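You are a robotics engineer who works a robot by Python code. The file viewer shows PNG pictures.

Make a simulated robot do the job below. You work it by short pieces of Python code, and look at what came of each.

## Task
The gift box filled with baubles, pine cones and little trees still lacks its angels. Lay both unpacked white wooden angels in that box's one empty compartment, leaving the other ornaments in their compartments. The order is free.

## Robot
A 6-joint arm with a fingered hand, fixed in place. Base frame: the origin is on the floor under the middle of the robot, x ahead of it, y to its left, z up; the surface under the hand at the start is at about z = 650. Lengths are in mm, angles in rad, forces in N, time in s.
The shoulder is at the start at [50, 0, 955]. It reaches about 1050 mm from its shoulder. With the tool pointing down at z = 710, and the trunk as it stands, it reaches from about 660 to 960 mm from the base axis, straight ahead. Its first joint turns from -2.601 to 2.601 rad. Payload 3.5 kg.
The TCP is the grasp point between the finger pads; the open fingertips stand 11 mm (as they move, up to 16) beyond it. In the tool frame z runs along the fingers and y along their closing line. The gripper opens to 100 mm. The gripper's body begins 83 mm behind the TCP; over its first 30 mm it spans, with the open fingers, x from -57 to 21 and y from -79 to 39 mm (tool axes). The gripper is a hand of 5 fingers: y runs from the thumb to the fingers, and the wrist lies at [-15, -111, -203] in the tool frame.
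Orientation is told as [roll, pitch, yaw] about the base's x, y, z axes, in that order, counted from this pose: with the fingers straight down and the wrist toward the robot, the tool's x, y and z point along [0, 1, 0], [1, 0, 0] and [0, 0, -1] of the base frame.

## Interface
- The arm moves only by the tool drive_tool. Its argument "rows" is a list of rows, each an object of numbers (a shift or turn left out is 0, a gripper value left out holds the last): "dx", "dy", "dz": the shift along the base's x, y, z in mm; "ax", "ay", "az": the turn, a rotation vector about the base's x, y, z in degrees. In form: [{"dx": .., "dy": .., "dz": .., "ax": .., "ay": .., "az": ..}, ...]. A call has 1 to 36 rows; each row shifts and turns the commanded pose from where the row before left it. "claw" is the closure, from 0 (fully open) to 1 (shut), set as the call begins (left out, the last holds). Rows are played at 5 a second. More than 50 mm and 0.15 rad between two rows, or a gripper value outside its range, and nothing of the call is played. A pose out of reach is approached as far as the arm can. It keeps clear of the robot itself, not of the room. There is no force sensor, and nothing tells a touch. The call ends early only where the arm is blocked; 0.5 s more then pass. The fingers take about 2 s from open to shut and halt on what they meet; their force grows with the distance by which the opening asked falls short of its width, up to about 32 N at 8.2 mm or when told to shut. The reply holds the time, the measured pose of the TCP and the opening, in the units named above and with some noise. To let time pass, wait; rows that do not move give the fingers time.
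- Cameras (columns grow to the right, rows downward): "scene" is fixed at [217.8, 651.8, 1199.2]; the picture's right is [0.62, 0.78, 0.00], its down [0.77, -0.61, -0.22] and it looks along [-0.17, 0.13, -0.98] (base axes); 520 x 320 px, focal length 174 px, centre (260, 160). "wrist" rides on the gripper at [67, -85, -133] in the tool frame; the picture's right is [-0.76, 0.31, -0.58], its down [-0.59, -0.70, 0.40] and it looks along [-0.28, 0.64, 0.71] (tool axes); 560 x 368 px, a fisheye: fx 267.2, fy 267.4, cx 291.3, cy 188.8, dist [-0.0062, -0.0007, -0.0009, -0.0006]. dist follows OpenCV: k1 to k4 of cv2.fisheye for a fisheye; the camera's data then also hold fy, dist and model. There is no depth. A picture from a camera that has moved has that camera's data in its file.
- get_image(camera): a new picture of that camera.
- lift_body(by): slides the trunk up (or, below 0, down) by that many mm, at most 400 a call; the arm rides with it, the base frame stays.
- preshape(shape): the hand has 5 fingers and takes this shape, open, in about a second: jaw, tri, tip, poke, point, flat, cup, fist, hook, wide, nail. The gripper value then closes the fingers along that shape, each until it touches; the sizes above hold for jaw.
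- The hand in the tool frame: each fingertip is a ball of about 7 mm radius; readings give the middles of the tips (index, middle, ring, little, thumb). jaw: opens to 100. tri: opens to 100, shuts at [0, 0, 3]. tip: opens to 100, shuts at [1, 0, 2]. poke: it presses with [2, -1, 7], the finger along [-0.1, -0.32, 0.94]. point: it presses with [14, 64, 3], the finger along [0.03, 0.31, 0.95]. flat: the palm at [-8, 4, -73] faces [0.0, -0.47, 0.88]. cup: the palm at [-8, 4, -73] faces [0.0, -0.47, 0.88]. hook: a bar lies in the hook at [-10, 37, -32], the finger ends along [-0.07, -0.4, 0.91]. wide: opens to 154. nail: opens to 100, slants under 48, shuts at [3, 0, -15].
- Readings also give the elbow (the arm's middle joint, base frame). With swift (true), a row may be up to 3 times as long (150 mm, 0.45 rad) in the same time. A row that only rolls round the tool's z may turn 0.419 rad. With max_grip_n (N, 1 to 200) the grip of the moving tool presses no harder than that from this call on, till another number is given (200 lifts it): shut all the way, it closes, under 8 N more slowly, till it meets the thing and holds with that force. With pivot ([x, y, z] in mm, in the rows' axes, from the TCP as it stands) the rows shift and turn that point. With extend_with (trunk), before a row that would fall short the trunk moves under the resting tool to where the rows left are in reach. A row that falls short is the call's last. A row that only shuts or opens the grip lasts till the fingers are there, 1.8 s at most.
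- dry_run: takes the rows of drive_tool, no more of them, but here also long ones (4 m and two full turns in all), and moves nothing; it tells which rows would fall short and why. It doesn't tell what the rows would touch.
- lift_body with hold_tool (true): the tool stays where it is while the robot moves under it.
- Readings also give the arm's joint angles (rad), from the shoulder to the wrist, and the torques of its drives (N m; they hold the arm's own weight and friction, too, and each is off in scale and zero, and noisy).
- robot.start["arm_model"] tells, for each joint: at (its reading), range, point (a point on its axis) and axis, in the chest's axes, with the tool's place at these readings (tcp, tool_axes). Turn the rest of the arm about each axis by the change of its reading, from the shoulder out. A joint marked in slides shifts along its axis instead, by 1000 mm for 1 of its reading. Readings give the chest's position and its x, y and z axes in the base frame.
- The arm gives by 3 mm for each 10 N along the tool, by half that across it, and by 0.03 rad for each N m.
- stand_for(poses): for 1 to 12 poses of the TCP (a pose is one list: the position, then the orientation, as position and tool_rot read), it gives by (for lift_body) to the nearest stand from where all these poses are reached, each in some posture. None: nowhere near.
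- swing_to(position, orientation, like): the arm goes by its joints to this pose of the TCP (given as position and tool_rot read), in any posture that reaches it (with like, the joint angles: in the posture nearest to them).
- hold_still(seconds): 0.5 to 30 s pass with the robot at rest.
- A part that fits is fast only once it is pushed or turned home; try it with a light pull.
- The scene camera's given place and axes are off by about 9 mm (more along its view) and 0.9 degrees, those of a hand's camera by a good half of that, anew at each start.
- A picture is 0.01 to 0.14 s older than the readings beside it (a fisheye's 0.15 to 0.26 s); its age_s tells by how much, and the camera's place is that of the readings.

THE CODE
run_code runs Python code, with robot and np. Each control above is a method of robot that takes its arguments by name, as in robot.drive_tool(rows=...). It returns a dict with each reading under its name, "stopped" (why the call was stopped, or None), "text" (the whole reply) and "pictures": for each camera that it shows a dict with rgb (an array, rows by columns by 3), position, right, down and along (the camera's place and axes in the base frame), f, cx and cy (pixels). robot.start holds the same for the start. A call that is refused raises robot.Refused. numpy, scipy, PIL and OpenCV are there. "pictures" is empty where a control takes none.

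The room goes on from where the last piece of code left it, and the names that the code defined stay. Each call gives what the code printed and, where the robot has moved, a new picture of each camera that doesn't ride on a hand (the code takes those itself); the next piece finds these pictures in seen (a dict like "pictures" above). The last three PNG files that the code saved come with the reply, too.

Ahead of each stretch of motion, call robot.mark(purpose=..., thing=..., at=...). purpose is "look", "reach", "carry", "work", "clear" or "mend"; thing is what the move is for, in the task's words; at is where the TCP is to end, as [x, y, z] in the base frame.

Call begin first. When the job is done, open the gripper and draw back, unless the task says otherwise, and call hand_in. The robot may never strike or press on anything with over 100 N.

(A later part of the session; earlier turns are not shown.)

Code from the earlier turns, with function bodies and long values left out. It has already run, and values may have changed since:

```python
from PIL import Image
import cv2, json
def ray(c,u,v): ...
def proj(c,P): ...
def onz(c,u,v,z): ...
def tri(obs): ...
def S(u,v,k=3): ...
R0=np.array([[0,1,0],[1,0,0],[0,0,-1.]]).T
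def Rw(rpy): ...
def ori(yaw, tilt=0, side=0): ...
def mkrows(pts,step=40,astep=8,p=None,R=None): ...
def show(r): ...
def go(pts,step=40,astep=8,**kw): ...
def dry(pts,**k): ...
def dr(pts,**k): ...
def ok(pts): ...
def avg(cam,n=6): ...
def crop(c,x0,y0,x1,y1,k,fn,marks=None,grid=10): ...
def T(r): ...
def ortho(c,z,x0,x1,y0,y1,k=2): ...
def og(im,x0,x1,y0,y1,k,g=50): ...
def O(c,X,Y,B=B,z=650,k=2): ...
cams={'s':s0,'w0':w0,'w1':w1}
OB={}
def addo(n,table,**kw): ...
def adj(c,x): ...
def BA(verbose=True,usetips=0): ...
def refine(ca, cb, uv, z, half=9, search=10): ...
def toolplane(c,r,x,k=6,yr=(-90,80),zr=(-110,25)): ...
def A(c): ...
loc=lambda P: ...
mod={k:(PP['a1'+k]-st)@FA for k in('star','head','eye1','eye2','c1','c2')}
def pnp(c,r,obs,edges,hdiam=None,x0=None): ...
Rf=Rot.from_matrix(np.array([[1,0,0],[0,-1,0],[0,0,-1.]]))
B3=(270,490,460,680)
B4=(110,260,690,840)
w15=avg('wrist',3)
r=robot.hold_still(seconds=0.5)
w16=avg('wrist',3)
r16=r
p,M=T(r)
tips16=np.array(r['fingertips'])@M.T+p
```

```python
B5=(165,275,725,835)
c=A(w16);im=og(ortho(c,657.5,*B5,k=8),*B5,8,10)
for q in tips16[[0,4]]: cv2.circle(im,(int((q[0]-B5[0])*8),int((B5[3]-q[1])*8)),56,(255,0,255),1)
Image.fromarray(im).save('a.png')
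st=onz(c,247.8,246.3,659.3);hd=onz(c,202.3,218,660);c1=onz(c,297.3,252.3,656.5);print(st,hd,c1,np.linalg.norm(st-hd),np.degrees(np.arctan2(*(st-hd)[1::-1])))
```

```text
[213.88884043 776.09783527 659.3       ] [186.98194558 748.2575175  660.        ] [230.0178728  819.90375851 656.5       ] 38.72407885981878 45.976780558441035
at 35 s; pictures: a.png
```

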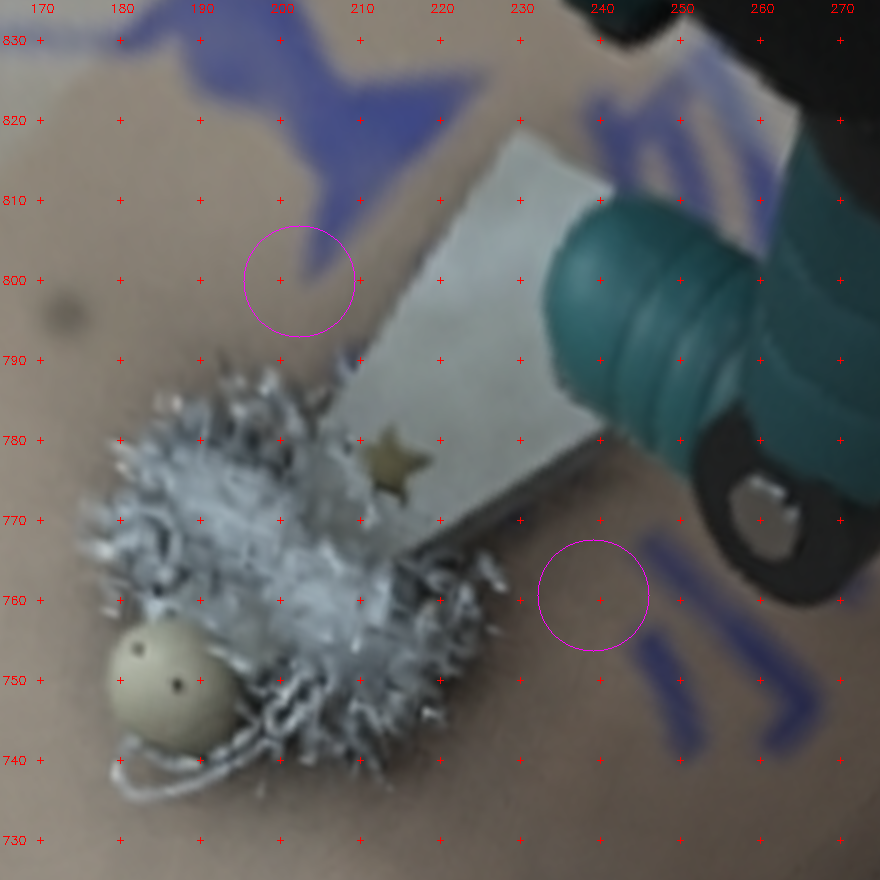

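```python
r=go([((226,789.6,668),ori(135.5),14),((226,789.6,652),ori(135.5),8),((226,789.6,646),ori(135.5),3)])
w17=avg('wrist',2);r17=r
p,M=T(r);tips17=np.array(r['fingertips'])@M.T+p;print(tips17.round(1))
crop(w17,170,150,370,350,6,'a.png',marks=proj(A(w17),tips17))
im=og(ortho(A(w17),657.5,*B5,k=8),*B5,8,10)
for q in tips17[[0,4]]: cv2.circle(im,(int((q[0]-B5[0])*8),int((B5[3]-q[1])*8)),56,(255,0,255),1)
Image.fromarray(im).save('b.png')
```

```text
{'t': 37.1, 'stopped': None, 'position': [226.2, 788.1, 646.2], 'tool_rot': [0.005, 0.007, 2.363], 'gripper_width': 38.6, 'fingertips': [[2.3, 26.1, -13.8], [-8.7, -11.6, -32.2], [-23.8, -17.0, -40.4], [-33.1, -15.3, -48.7], [1.9, -27.6, -13.9]], 'joint angles': [-1.215, 1.438, 0.0, 0.295, 0.623, -1.216, -1.302], 'joint torques': [-1.26, 15.44, -0.59, -4.06, 0.77, 0.11, -0.01], 'chest position': [-1.2, 2.4, 955.1]}
[[206.  804.9 659.8]
 [240.5 786.4 678.4]
 [255.  793.4 686.6]
 [260.3 801.3 694.8]
 [244.5 767.5 660.3]]
at 37 s; pictures: scene, a.png, b.png
```

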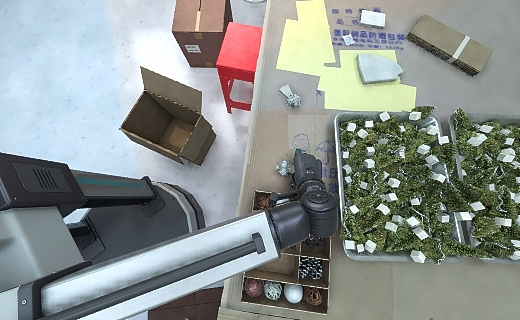

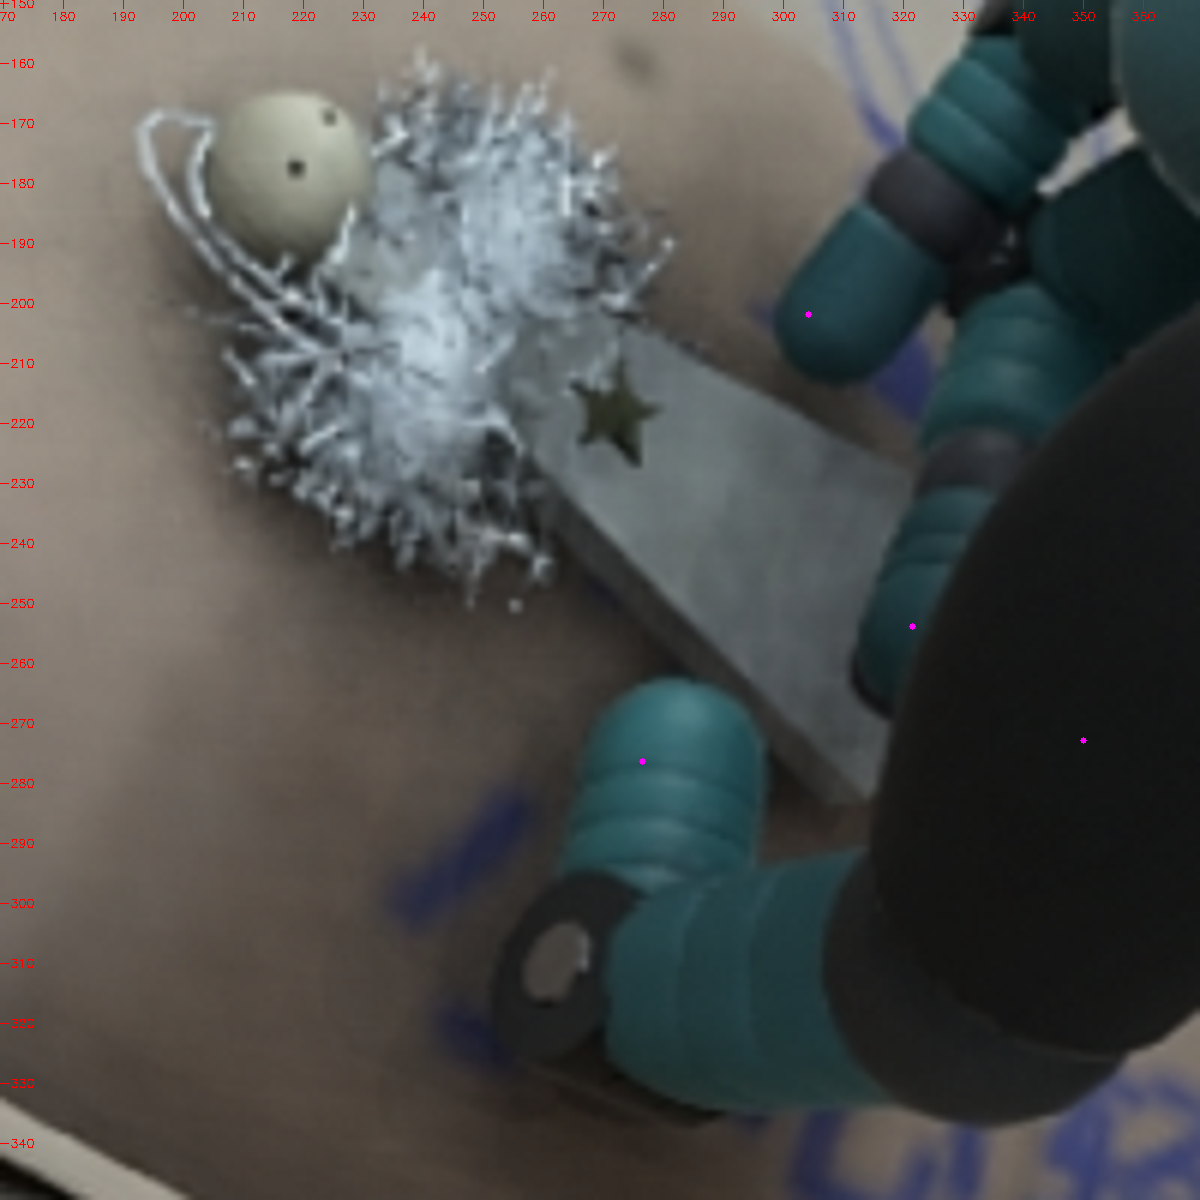

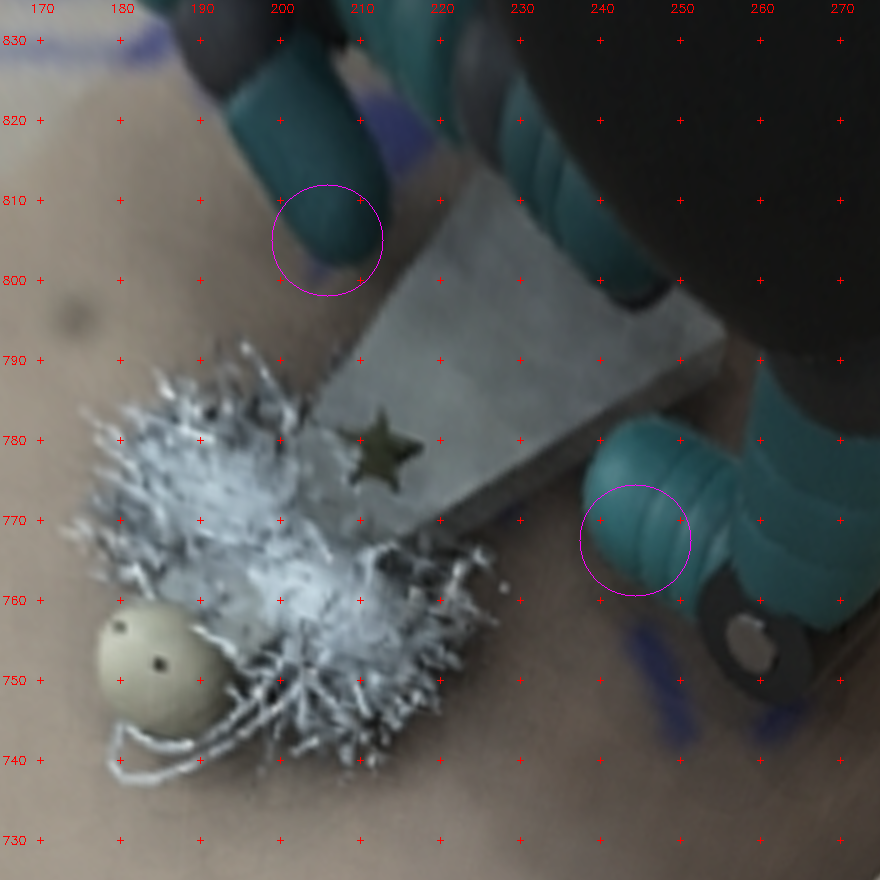

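```python
r=go([((225.2,790.6,643.5),ori(135.5),3)])
if r['joint torques'][1]>14.9: r=go([((225.2,790.6,642),ori(135.5),3)])
r=robot.drive_tool(rows=[{}],claw=1.0,max_grip_n=5);show(r)
w18=robot.get_image(camera='wrist')['pictures']['wrist'];r18=r
p,M=T(r);tips18=np.array(r['fingertips'])@M.T+p;print(tips18.round(1))
crop(w18,170,150,370,350,6,'a.png',marks=proj(A(w18),tips18))
```

```text
{'t': 37.6, 'stopped': None, 'position': [226.1, 788.7, 644.9], 'tool_rot': [0.005, 0.007, 2.363], 'gripper_width': 38.5, 'fingertips': [[2.3, 26.1, -13.8], [-8.7, -11.6, -32.2], [-23.8, -17.0, -40.4], [-33.1, -15.3, -48.7], [1.9, -27.6, -13.9]], 'joint angles': [-1.215, 1.435, 0.0, 0.295, 0.623, -1.213, -1.306], 'joint torques': [-1.17, 14.83, -0.64, -3.9, 0.71, 0.07, -0.07], 'chest position': [-1.2, 2.4, 955.1]}
{'t': 39.3, 'stopped': None, 'position': [225.9, 789.2, 645.4], 'tool_rot': [0.005, 0.007, 2.363], 'gripper_width': 23.3, 'fingertips': [[2.7, 17.8, -14.2], [-8.8, -15.0, -39.5], [-22.9, -18.8, -45.7], [-30.6, -17.4, -56.7], [2.6, -19.8, -15.3]], 'joint angles': [-1.216, 1.435, 0.0, 0.297, 0.621, -1.213, -1.304], 'joint torques': [-1.92, 14.96, -0.71, -2.42, 0.81, 0.17, 0.05], 'chest position': [-1.2, 2.3, 955.1]}
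[[211.3 799.9 659.5]
 [242.7 785.3 685. ]
 [255.3 792.7 691.1]
 [259.7 799.2 702.1]
 [238.1 773.6 660.9]]
at 39 s; pictures: scene, a.png
```

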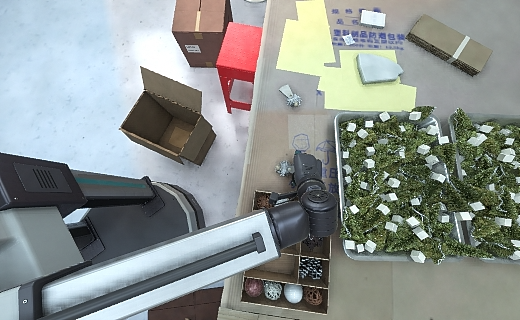

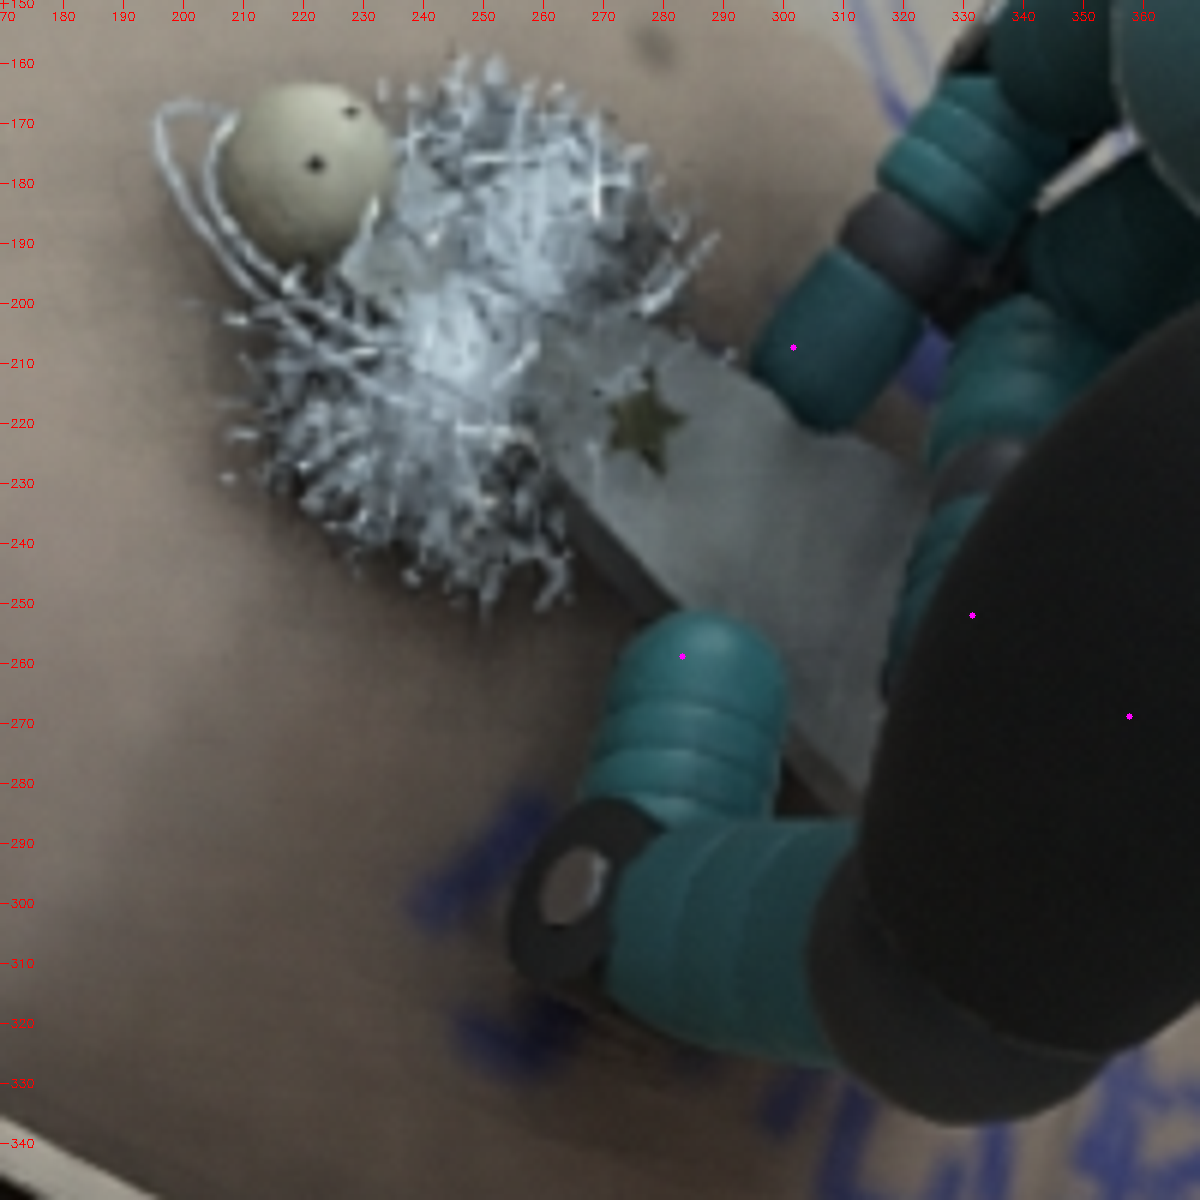

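```python
robot.mark(purpose='carry',thing='nearer white wooden angel',at=[385,575,710])
r=go([((225.2,790.6,675),ori(135.5),8)])
w19=robot.get_image(camera='wrist')['pictures']['wrist'];r19=r
crop(w19,170,150,370,350,6,'a.png')
r=robot.hold_still(seconds=1);show(r)
w20=robot.get_image(camera='wrist')['pictures']['wrist'];r20=r
crop(w20,170,150,370,350,6,'b.png')
```

```text
{'t': 40.5, 'stopped': None, 'position': [226.4, 788.6, 674.4], 'tool_rot': [0.005, 0.007, 2.363], 'gripper_width': 22.7, 'fingertips': [[2.7, 17.8, -14.2], [-8.2, -15.5, -45.7], [-23.2, -18.6, -51.6], [-32.4, -17.5, -60.5], [3.4, -19.8, -15.6]], 'joint angles': [-1.216, 1.473, 0.0, 0.293, 0.614, -1.244, -1.279], 'joint torques': [-1.25, 15.64, -0.69, -2.02, 0.78, 0.03, 0.03], 'chest position': [-1.2, 2.4, 955.1]}
{'t': 41.5, 'stopped': None, 'position': [226.4, 788.6, 674.4], 'tool_rot': [0.005, 0.007, 2.363], 'gripper_width': 22.7, 'fingertips': [[2.7, 17.8, -14.2], [-8.2, -15.5, -45.7], [-23.2, -18.6, -51.6], [-32.4, -17.5, -60.5], [3.4, -19.8, -15.6]], 'joint angles': [-1.216, 1.473, 0.0, 0.293, 0.614, -1.244, -1.281], 'joint torques': [-1.09, 15.42, -0.55, -2.61, 0.79, 0.2, 0.01], 'chest position': [-1.2, 2.4, 955.1]}
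at 42 s; pictures: scene, a.png, b.png
```

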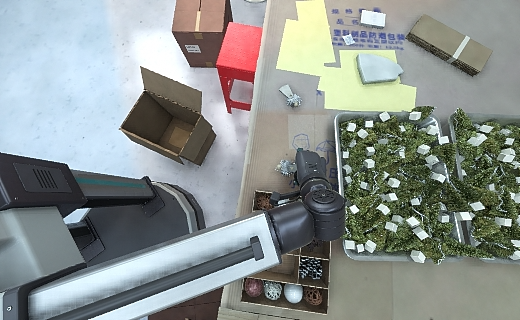

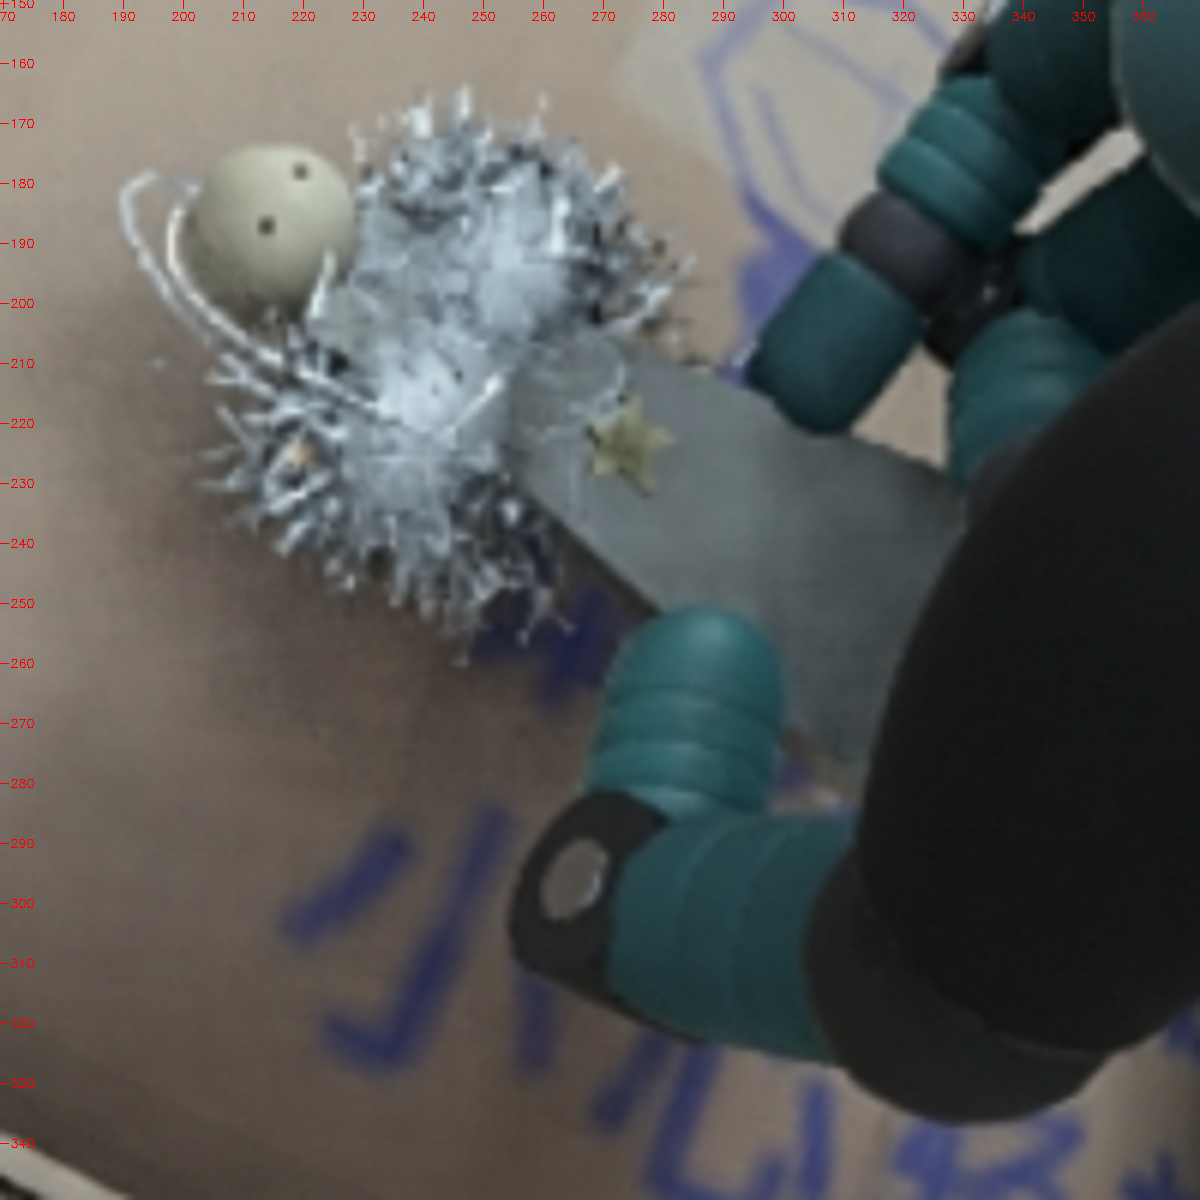

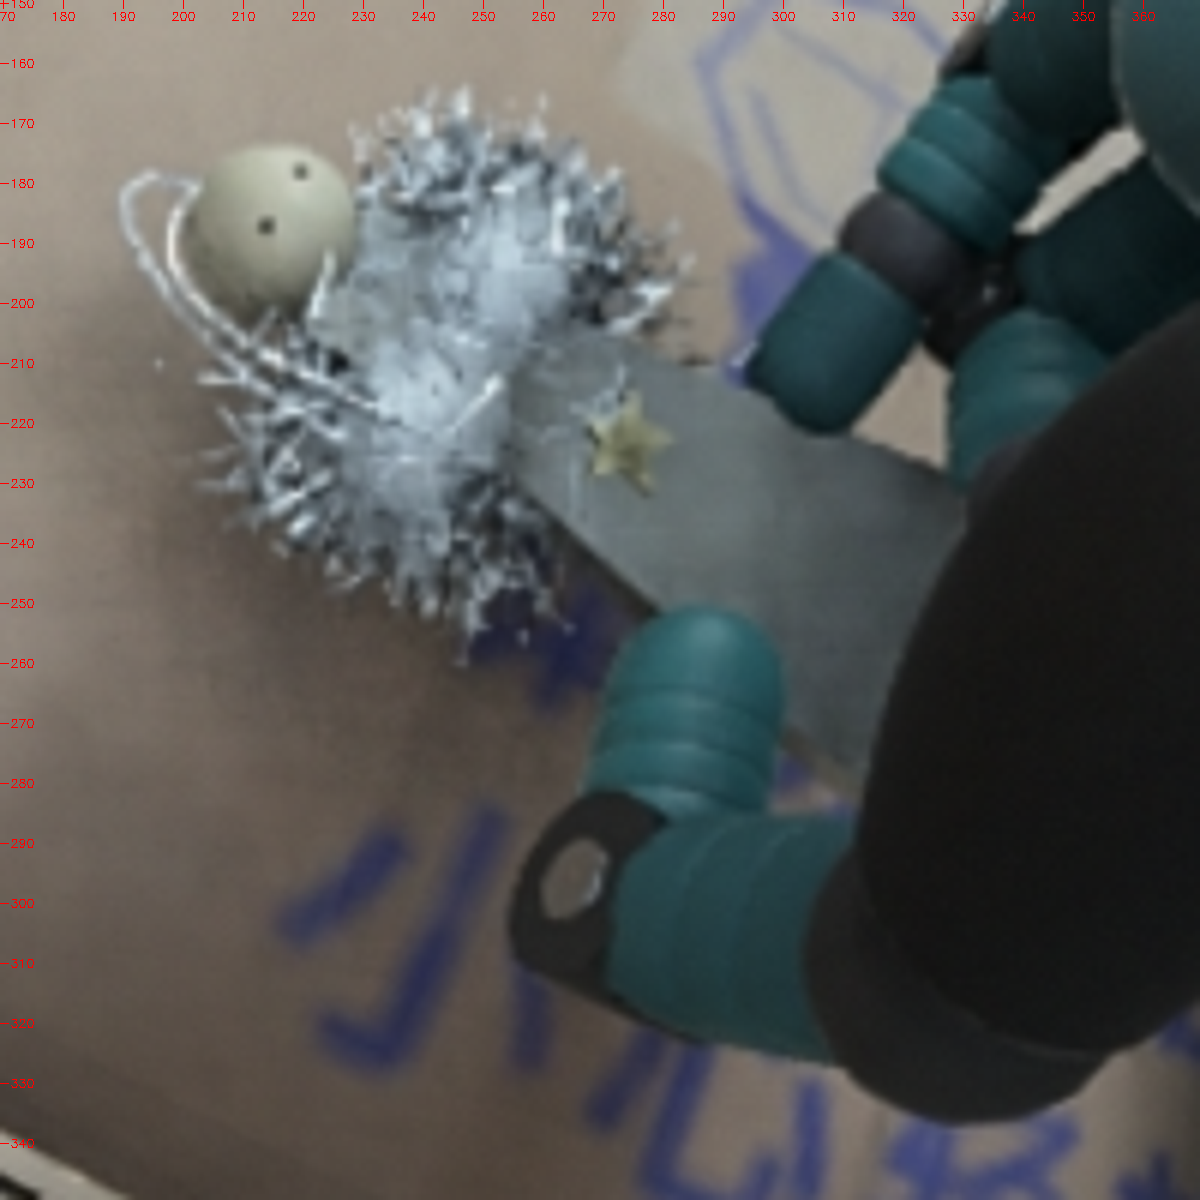

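```python
xa,Ra=pnp(A(w20),r20,dict(star=(274,223.3),head=(214.3,187.5),eye1=(219.6,178.2),eye2=(213.7,187)),[(-1,(282,210.5)),(-1,(326,227.5)),(1,(263,235.5)),(1,(279,251))],x0=np.r_[18,0,-10,Rf.as_rotvec()])
print('tips in angel frame',((np.array(r20['fingertips'])[[0,4]]-xa[:3])@Ra).round(1))
G=np.array([3,-1,-15.])
cc=np.array([380.,567.5]);u=np.array([np.cos(np.radians(45)),np.sin(np.radians(45))]);v=np.array([-u[1],u[0]])
def tcp_for(g,R): return np.array(g)-(R.as_matrix()@R0)@G
Rp=ori(135,0,-45)
def ang_pts(p,R,xa,Ra):
    M=R.as_matrix()@R0;o={}
    for k,q in dict(head=mod['head'],star=mod['star'],hem=np.array([-47,0,-3.])).items():
        P=M@(Ra@q+xa[:3])+p;o[k]=np.r_[(P[:2]-cc)@u,(P[:2]-cc)@v,P[2]].round(1)
    return o
gh=np.r_[cc-14*u,785];ph=tcp_for(gh,Rp);pl=tcp_for(np.r_[cc-14*u,720],Rp)
print(ph,ang_pts(pl,Rp,xa,Ra))
path=[((228,787,715),ori(135.5),14),((245,765,748),ori(135.5,0,-5),20),(ph,Rp,30)]
rows,_,_=mkrows(path+[(pl,Rp,20)],astep=5);print(len(rows),robot.dry_run(rows=rows)['text'])
```

```text
cost 1.9 star(tool) [ 16.9  -2.7 -14.7] +- [0.2 0.7 1. ] axis [ 0.99 -0.01  0.1 ] normal [ 0.1  -0.12 -0.99] head z [190.1 747.5 684.5]
tips in angel frame [[-14.4 -19.9  -4.3]
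 [-13.3  17.2   1.5]]
[378.39339828 567.30761184 776.51471863] {'head': array([-47. ,  -2.1, 679.7]), 'star': array([-23.7,  -1.7, 710. ]), 'hem': array([ 8.300e+00, -7.000e-01,  7.445e+02])}
19 every row is in reach
fingertips at the last pose, as now bent (base frame): [[358.0, 570.0, 720.0], [372.0, 536.0, 751.0], [378.0, 538.0, 766.0], [377.0, 540.0, 778.0], [384.0, 543.0, 721.0]]
at 42 s; pictures: scene
```

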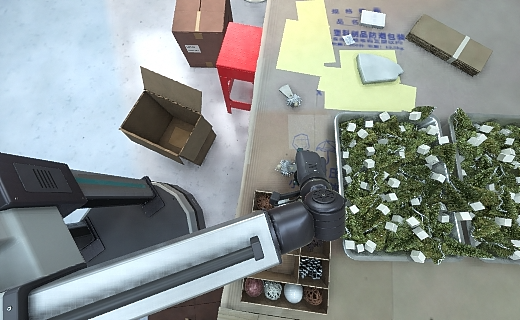

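```python
Rp=ori(135,0,-55)
ph=tcp_for(np.r_[cc-19*u+2*v,790],Rp);pl=tcp_for(np.r_[cc-19*u+2*v,720],Rp)
print(ph,ang_pts(pl,Rp,xa,Ra))
path=[((228,787,715),ori(135.5),14),((245,765,750),ori(135.5,0,-5),20),(ph,Rp,25)]
rows,_,_=mkrows(path+[(pl,Rp,20)],astep=5);t=robot.dry_run(rows=rows)['text'];print(len(rows),t)
if t.startswith('every'):
    robot.mark(purpose='carry',thing='nearer white wooden angel',at=[float(x) for x in pl.round()])
    r=go(path,astep=5)
    w21=avg('wrist',3);r21=r
    crop(w21,0,0,560,368,3,'w.png',grid=50)
```

```text
[374.34880966 566.09145034 783.85380959] {'head': array([-4.450e+01, -1.000e-01,  6.746e+02]), 'star': array([-2.680e+01,  3.000e-01,  7.084e+02]), 'hem': array([ -1.3,   1.3, 748. ])}
21 would fall short: row 17 (row 17: joint 3 at its end (1 is at the shoulder); short by 6.0 mm and 0.017 rad; another posture of the arm reaches the last pose; with extend_with the robot looks for a place from which the rows are in reach)
fingertips at the last pose, as now bent (base frame): [[354.0, 568.0, 720.0], [364.0, 530.0, 748.0], [368.0, 531.0, 763.0], [366.0, 531.0, 775.0], [380.0, 541.0, 721.0]]
at 42 s; pictures: scene
```

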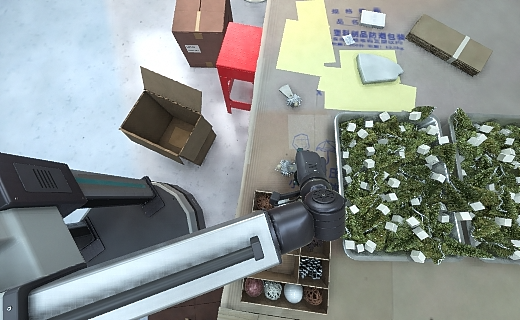

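```python
Rh=ori(135,0,-48);ph=tcp_for(np.r_[cc-14*u+2*v,788],Rh)
path=[((228,787,715),ori(135.5),14),((245,765,750),ori(135.5,0,-5),20),(ph,Rh,25)]
for sd,uu in((-55,-18),(-53,-17),(-51,-16)):
    Rp=ori(135,0,sd);pl=tcp_for(np.r_[cc+uu*u+2*v,720],Rp)
    rows,_,_=mkrows(path+[(pl,Rp,12)],astep=5);t=robot.dry_run(rows=rows)['text'];print(sd,len(rows),t[:150],ang_pts(pl,Rp,xa,Ra))
    if t.startswith('every'): break
if t.startswith('every'):
    robot.mark(purpose='carry',thing='nearer white wooden angel',at=[float(x) for x in pl.round()])
    r=go(path,astep=5)
    w21=avg('wrist',3);r21=r
    crop(w21,0,0,560,368,3,'w.png',grid=50)
```

```text
-55 22 every row is in reach
fingertips at the last pose, as now bent (base frame): [[354.0, 569.0, 720.0], [363.0, 531.0, 747.0], [368.0, 531.0, 763.0], [36 {'head': array([-4.350e+01, -1.000e-01,  6.746e+02]), 'star': array([-2.580e+01,  3.000e-01,  7.084e+02]), 'hem': array([-3.00e-01,  1.30e+00,  7.48e+02])}
{'t': 45.2, 'stopped': None, 'position': [379.5, 568.1, 781.7], 'tool_rot': [-0.835, 0.003, 2.355], 'gripper_width': 22.7, 'fingertips': [[2.7, 17.8, -14.2], [-8.2, -15.5, -45.7], [-23.2, -18.6, -51.6], [-32.4, -17.5, -60.5], [3.4, -19.8, -15.6]], 'joint angles': [-0.901, 1.52, 0.0, 0.017, 0.81, -0.817, -2.105], 'joint torques': [-1.22, 10.43, -0.55, -1.43, 0.68, 0.34, 0.09], 'chest position': [-1.1, 1.7, 955.1]}
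at 45 s; pictures: scene, w.png
```

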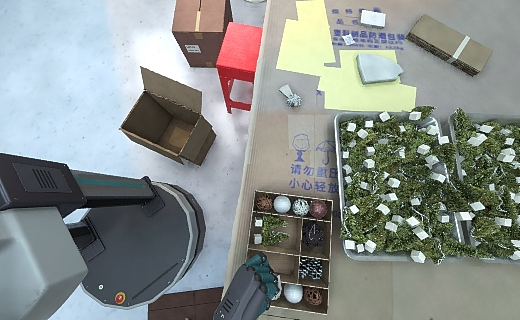

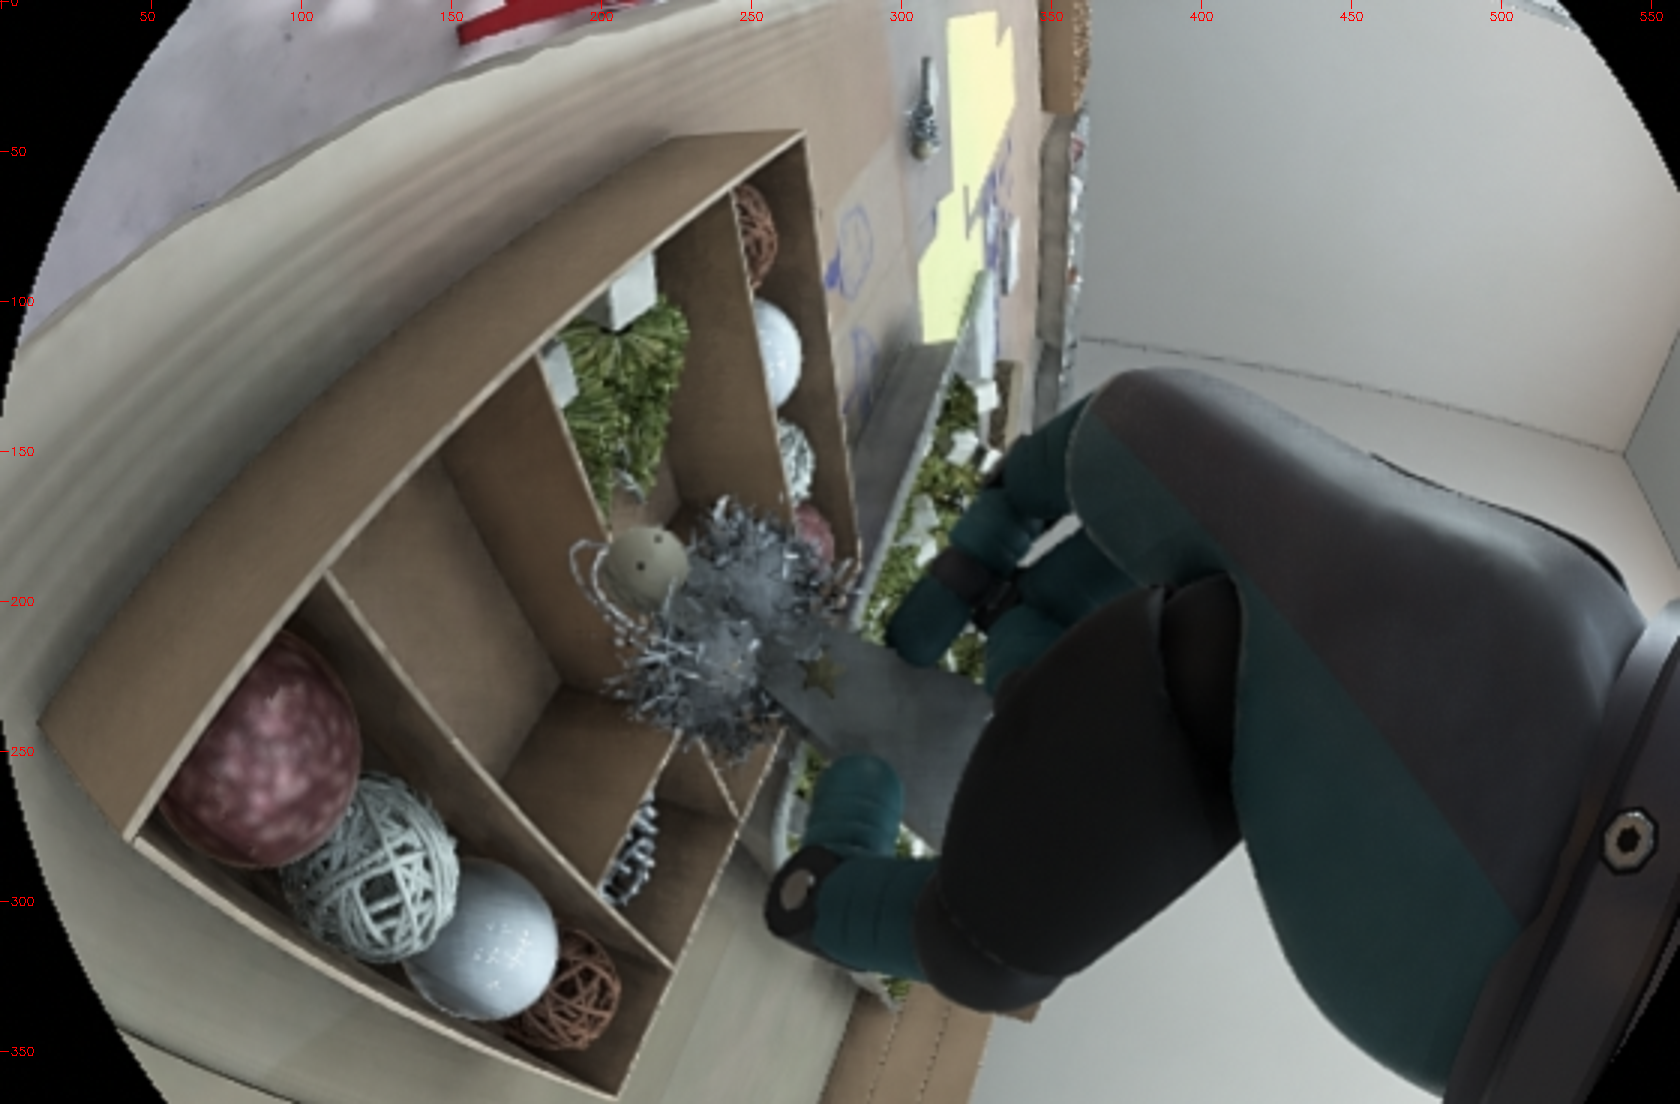

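```python
cams['w21']=w21
OB['div_near'][1].update(w21=S(535,351),w0=(221.7,258.7),s=(247.3,247.8))
OB['div_near2']=(0,{'w21':S(325,568),'w0':(265.6,248.2),'s':(243.4,275.8)})
OB['div2'][1].update(w21=S(597,888),w0=(238.4,158),s=(297.2,283.6))
OB['div1'][1].update(w0=(196.7,158.8),s=(299.2,255.2))
OB['c_near_right'][1].update(w21=S(130,838),w0=(297,240.5),s=(240.3,301.3))
OB['c_far_right'][1].update(w21=S(617,1097));OB['c_near_left'][1].update(w21=S(803,132))
OB['a2h'][1].update(w21=S(925,150))
OB['yel'][1].update(w21=S(949,15))
C,PP,X=BA(False,usetips=2)
for n in('div_near','div_near2','div1','div2','c_near_right','c_far_right','c_near_left','a2h','a2c1','a2c2'):print(n,PP[n].round(1),[ (k,float(np.linalg.norm(proj(C[k],PP[n])[0]-v_).round(1))) for k,v_ in OB[n][1].items()])
zr=np.mean([PP[n][2] for n in('div_near','div_near2','div2','c_near_right')]);print(zr)
print('bottom corner',onz(C['w21'],*S(38,720),650.5),'floor corner',[onz(C['w21'],*S(560,686),z).round(1) for z in(652,655)])
Image.fromarray(np.hstack([og(ortho(C[k],zr,*B3,k=4),*B3,4,20) for k in('w0','w21')])).save('a.png')
```

```text
cost 28.73433864819289 scene [ 1.7  6.5 -3.8] [-0.78  0.05 -0.64] wrist [ 3.  -1.5  5.5] [ 0.19  0.33 -0.25] zt 650.1 +- 2.3
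div_near [311.2 542.1 704.6] [('s', 0.4), ('w0', 0.2), ('w21', 0.1)]
div_near2 [357.9 494.7 705. ] [('w21', 0.1), ('w0', 0.3), ('s', 0.4)]
div1 [407.1 638.8 707. ] [('s', 0.2), ('w0', 0.2)]
div2 [453.7 592.1 706.5] [('s', 0.5), ('w0', 0.2), ('w21', 0.5)]
c_near_right [398.2 454.  705.4] [('s', 0.1), ('w0', 0.3), ('w21', 0.1)]
c_far_right [549.1 607.3 707.7] [('s', 0.2), ('w0', 0.4), ('w21', 0.2)]
c_near_left [203.1 648.  705. ] [('s', 0.7), ('w0', 0.5), ('w21', 0.1)]
a2h [ 57.3 934.  662.4] [('s', 0.1), ('w1', 0.1), ('w21', 0.2)]
a2c1 [-20.7 963.2 655.3] [('s', 0.0), ('w1', 0.0)]
a2c2 [-24.8 925.7 655.3] [('s', 0.0), ('w1', 0.0)]
705.3670931704448
bottom corner [397.42587469 453.27811364 650.5       ] floor corner [array([411.3, 639.6, 652. ]), array([410. , 635.6, 655. ])]
at 45 s; pictures: a.png
```

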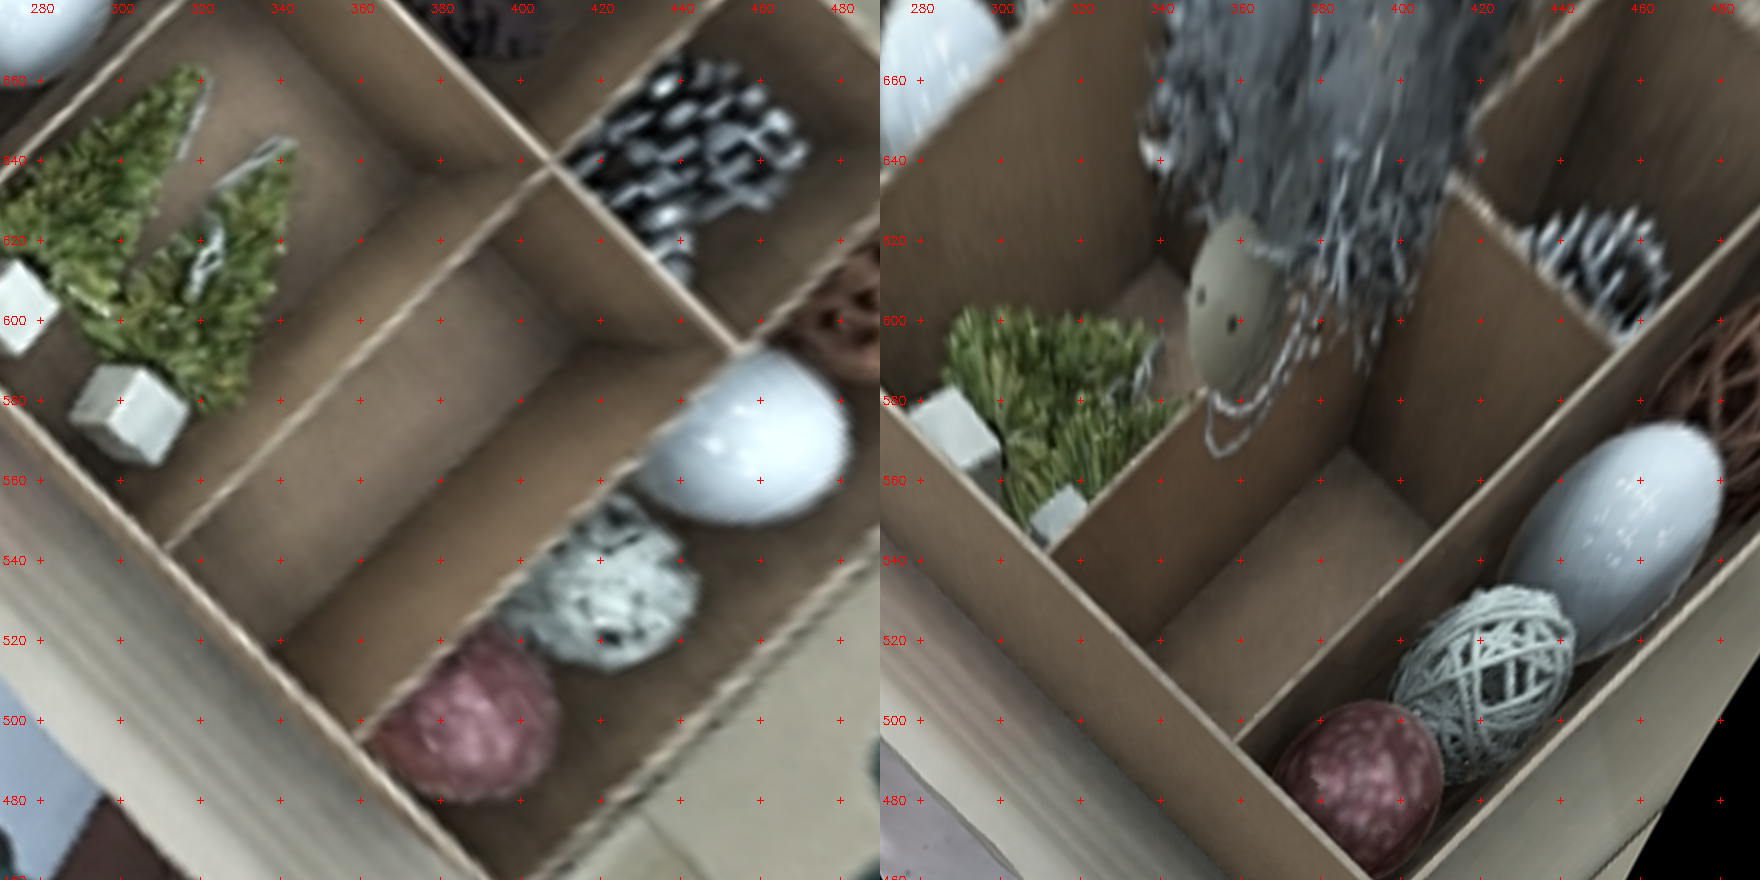

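```python
cc=np.array([382.5,567.]);u=np.array([np.cos(np.radians(45.3)),np.sin(np.radians(45.3))]);v=np.array([-u[1],u[0]])
Rp=ori(135.3,0,-55);pl=tcp_for(np.r_[cc-19*u+1.5*v,717.5],Rp)
path=[(pl+[0,0,14],Rp,14),(pl,Rp,5)]
rows,_,_=mkrows(path,astep=5);t=robot.dry_run(rows=rows)['text'];print(t)
if t.startswith('every'):
    robot.mark(purpose='carry',thing='nearer white wooden angel',at=[float(x) for x in pl.round()])
    r=go(path,astep=5)
    w22=avg('wrist',2);r22=r
    print(ang_pts(np.array(r['position']),Rw(r['tool_rot']),xa,Ra))
    crop(w22,0,0,400,368,4,'w.png',grid=50)
```

```text
every row is in reach
fingertips at the last pose, as now bent (base frame): [[356.0, 567.0, 717.0], [366.0, 529.0, 745.0], [371.0, 530.0, 761.0], [368.0, 530.0, 772.0], [382.0, 540.0, 718.0]]
{'t': 46.8, 'stopped': None, 'position': [378.8, 564.6, 712.3], 'tool_rot': [-0.955, 0.0, 2.353], 'gripper_width': 22.7, 'fingertips': [[2.7, 17.8, -14.2], [-8.2, -15.5, -45.7], [-23.2, -18.6, -51.6], [-32.4, -17.5, -60.5], [3.4, -19.8, -15.6]], 'joint angles': [-0.899, 1.337, 0.0, 0.01, 1.077, -0.637, -2.471], 'joint torques': [-1.77, 10.44, -0.42, -6.75, 0.64, 0.23, 0.1], 'chest position': [-1.0, 1.8, 955.1]}
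{'head': array([-44. ,  -1.8, 673.2]), 'star': array([-26.1,  -1.6, 707. ]), 'hem': array([-4.000e-01, -8.000e-01,  7.464e+02])}
at 47 s; pictures: scene, w.png
```

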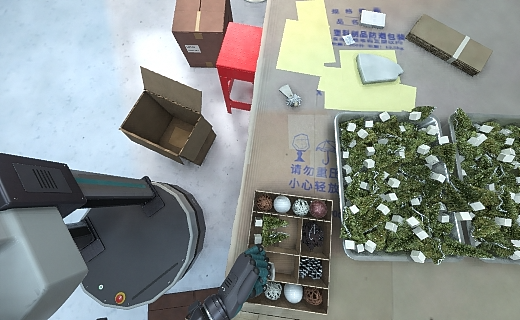

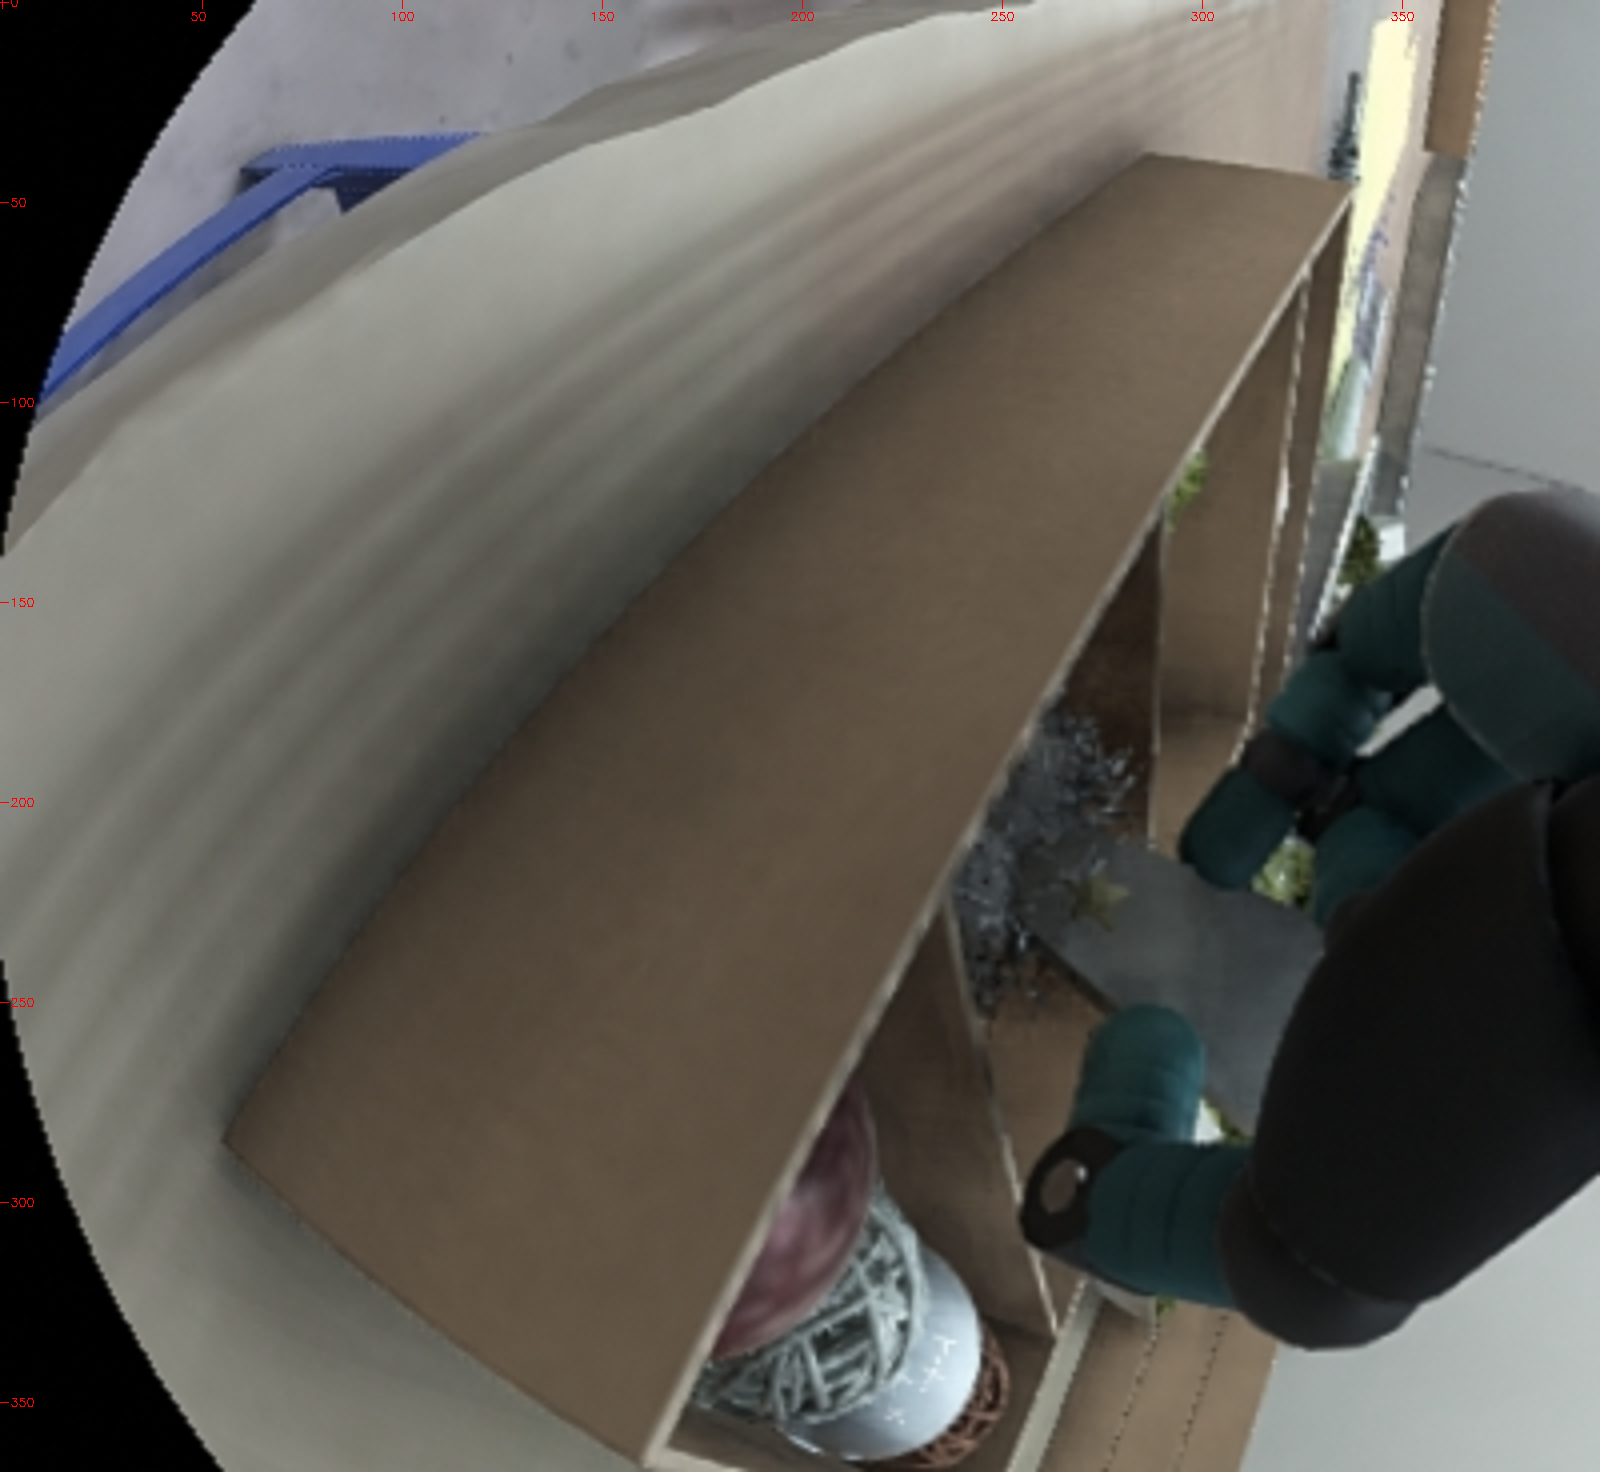

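```python
r=go([(pl+np.r_[1.0*v,-5],Rp,3)])
robot.mark(purpose='clear',thing='nearer white wooden angel',at=[float(x) for x in (pl+[0,0,60]).round()])
r=robot.drive_tool(rows=[{}],claw=0.62);show(r)
r=go([(pl+[0,0,25],ori(135.3,0,-52),10),(np.array([372,590,790.]),ori(130,0,-25),20)],astep=6)
w23=avg('wrist',2);s23=avg('scene',2);r23=r
crop(w23,0,0,400,368,4,'w.png',grid=50);crop(s23,225,180,345,320,8,'s.png')
```

```text
{'t': 47.5, 'stopped': None, 'position': [376.7, 565.1, 706.5], 'tool_rot': [-0.955, 0.002, 2.353], 'gripper_width': 22.7, 'fingertips': [[2.7, 17.8, -14.2], [-8.2, -15.5, -45.7], [-23.2, -18.6, -51.6], [-32.4, -17.5, -60.5], [3.4, -19.8, -15.6]], 'joint angles': [-0.902, 1.328, 0.0, 0.01, 1.086, -0.63, -2.484], 'joint torques': [-0.92, 10.11, -0.65, -6.93, 0.75, 0.13, 0.05], 'chest position': [-1.0, 1.8, 955.1]}
{'t': 49.2, 'stopped': None, 'position': [376.6, 565.0, 706.5], 'tool_rot': [-0.955, 0.002, 2.353], 'gripper_width': 38.3, 'fingertips': [[1.9, 26.3, -14.4], [-7.7, -12.2, -32.3], [-23.9, -16.9, -40.9], [-32.2, -15.5, -50.2], [2.4, -26.8, -14.1]], 'joint angles': [-0.902, 1.328, 0.0, 0.01, 1.084, -0.63, -2.482], 'joint torques': [-1.26, 10.03, -0.67, -6.34, 0.76, 0.22, 0.04], 'chest position': [-1.1, 1.7, 955.1]}
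{'t': 52.3, 'stopped': None, 'position': [371.1, 590.6, 791.0], 'tool_rot': [-0.435, 0.006, 2.265], 'gripper_width': 37.9, 'fingertips': [[1.9, 26.3, -14.4], [-7.7, -12.2, -32.3], [-24.1, -15.6, -41.1], [-33.0, -15.6, -49.2], [1.8, -25.8, -13.6]], 'joint angles': [-0.934, 1.62, 0.0, 0.091, 0.592, -1.122, -1.604], 'joint torques': [-1.16, 11.51, -0.55, 2.48, 0.84, 0.36, 0.01], 'chest position': [-1.0, 1.9, 955.1]}
at 52 s; pictures: scene, w.png, s.png
```

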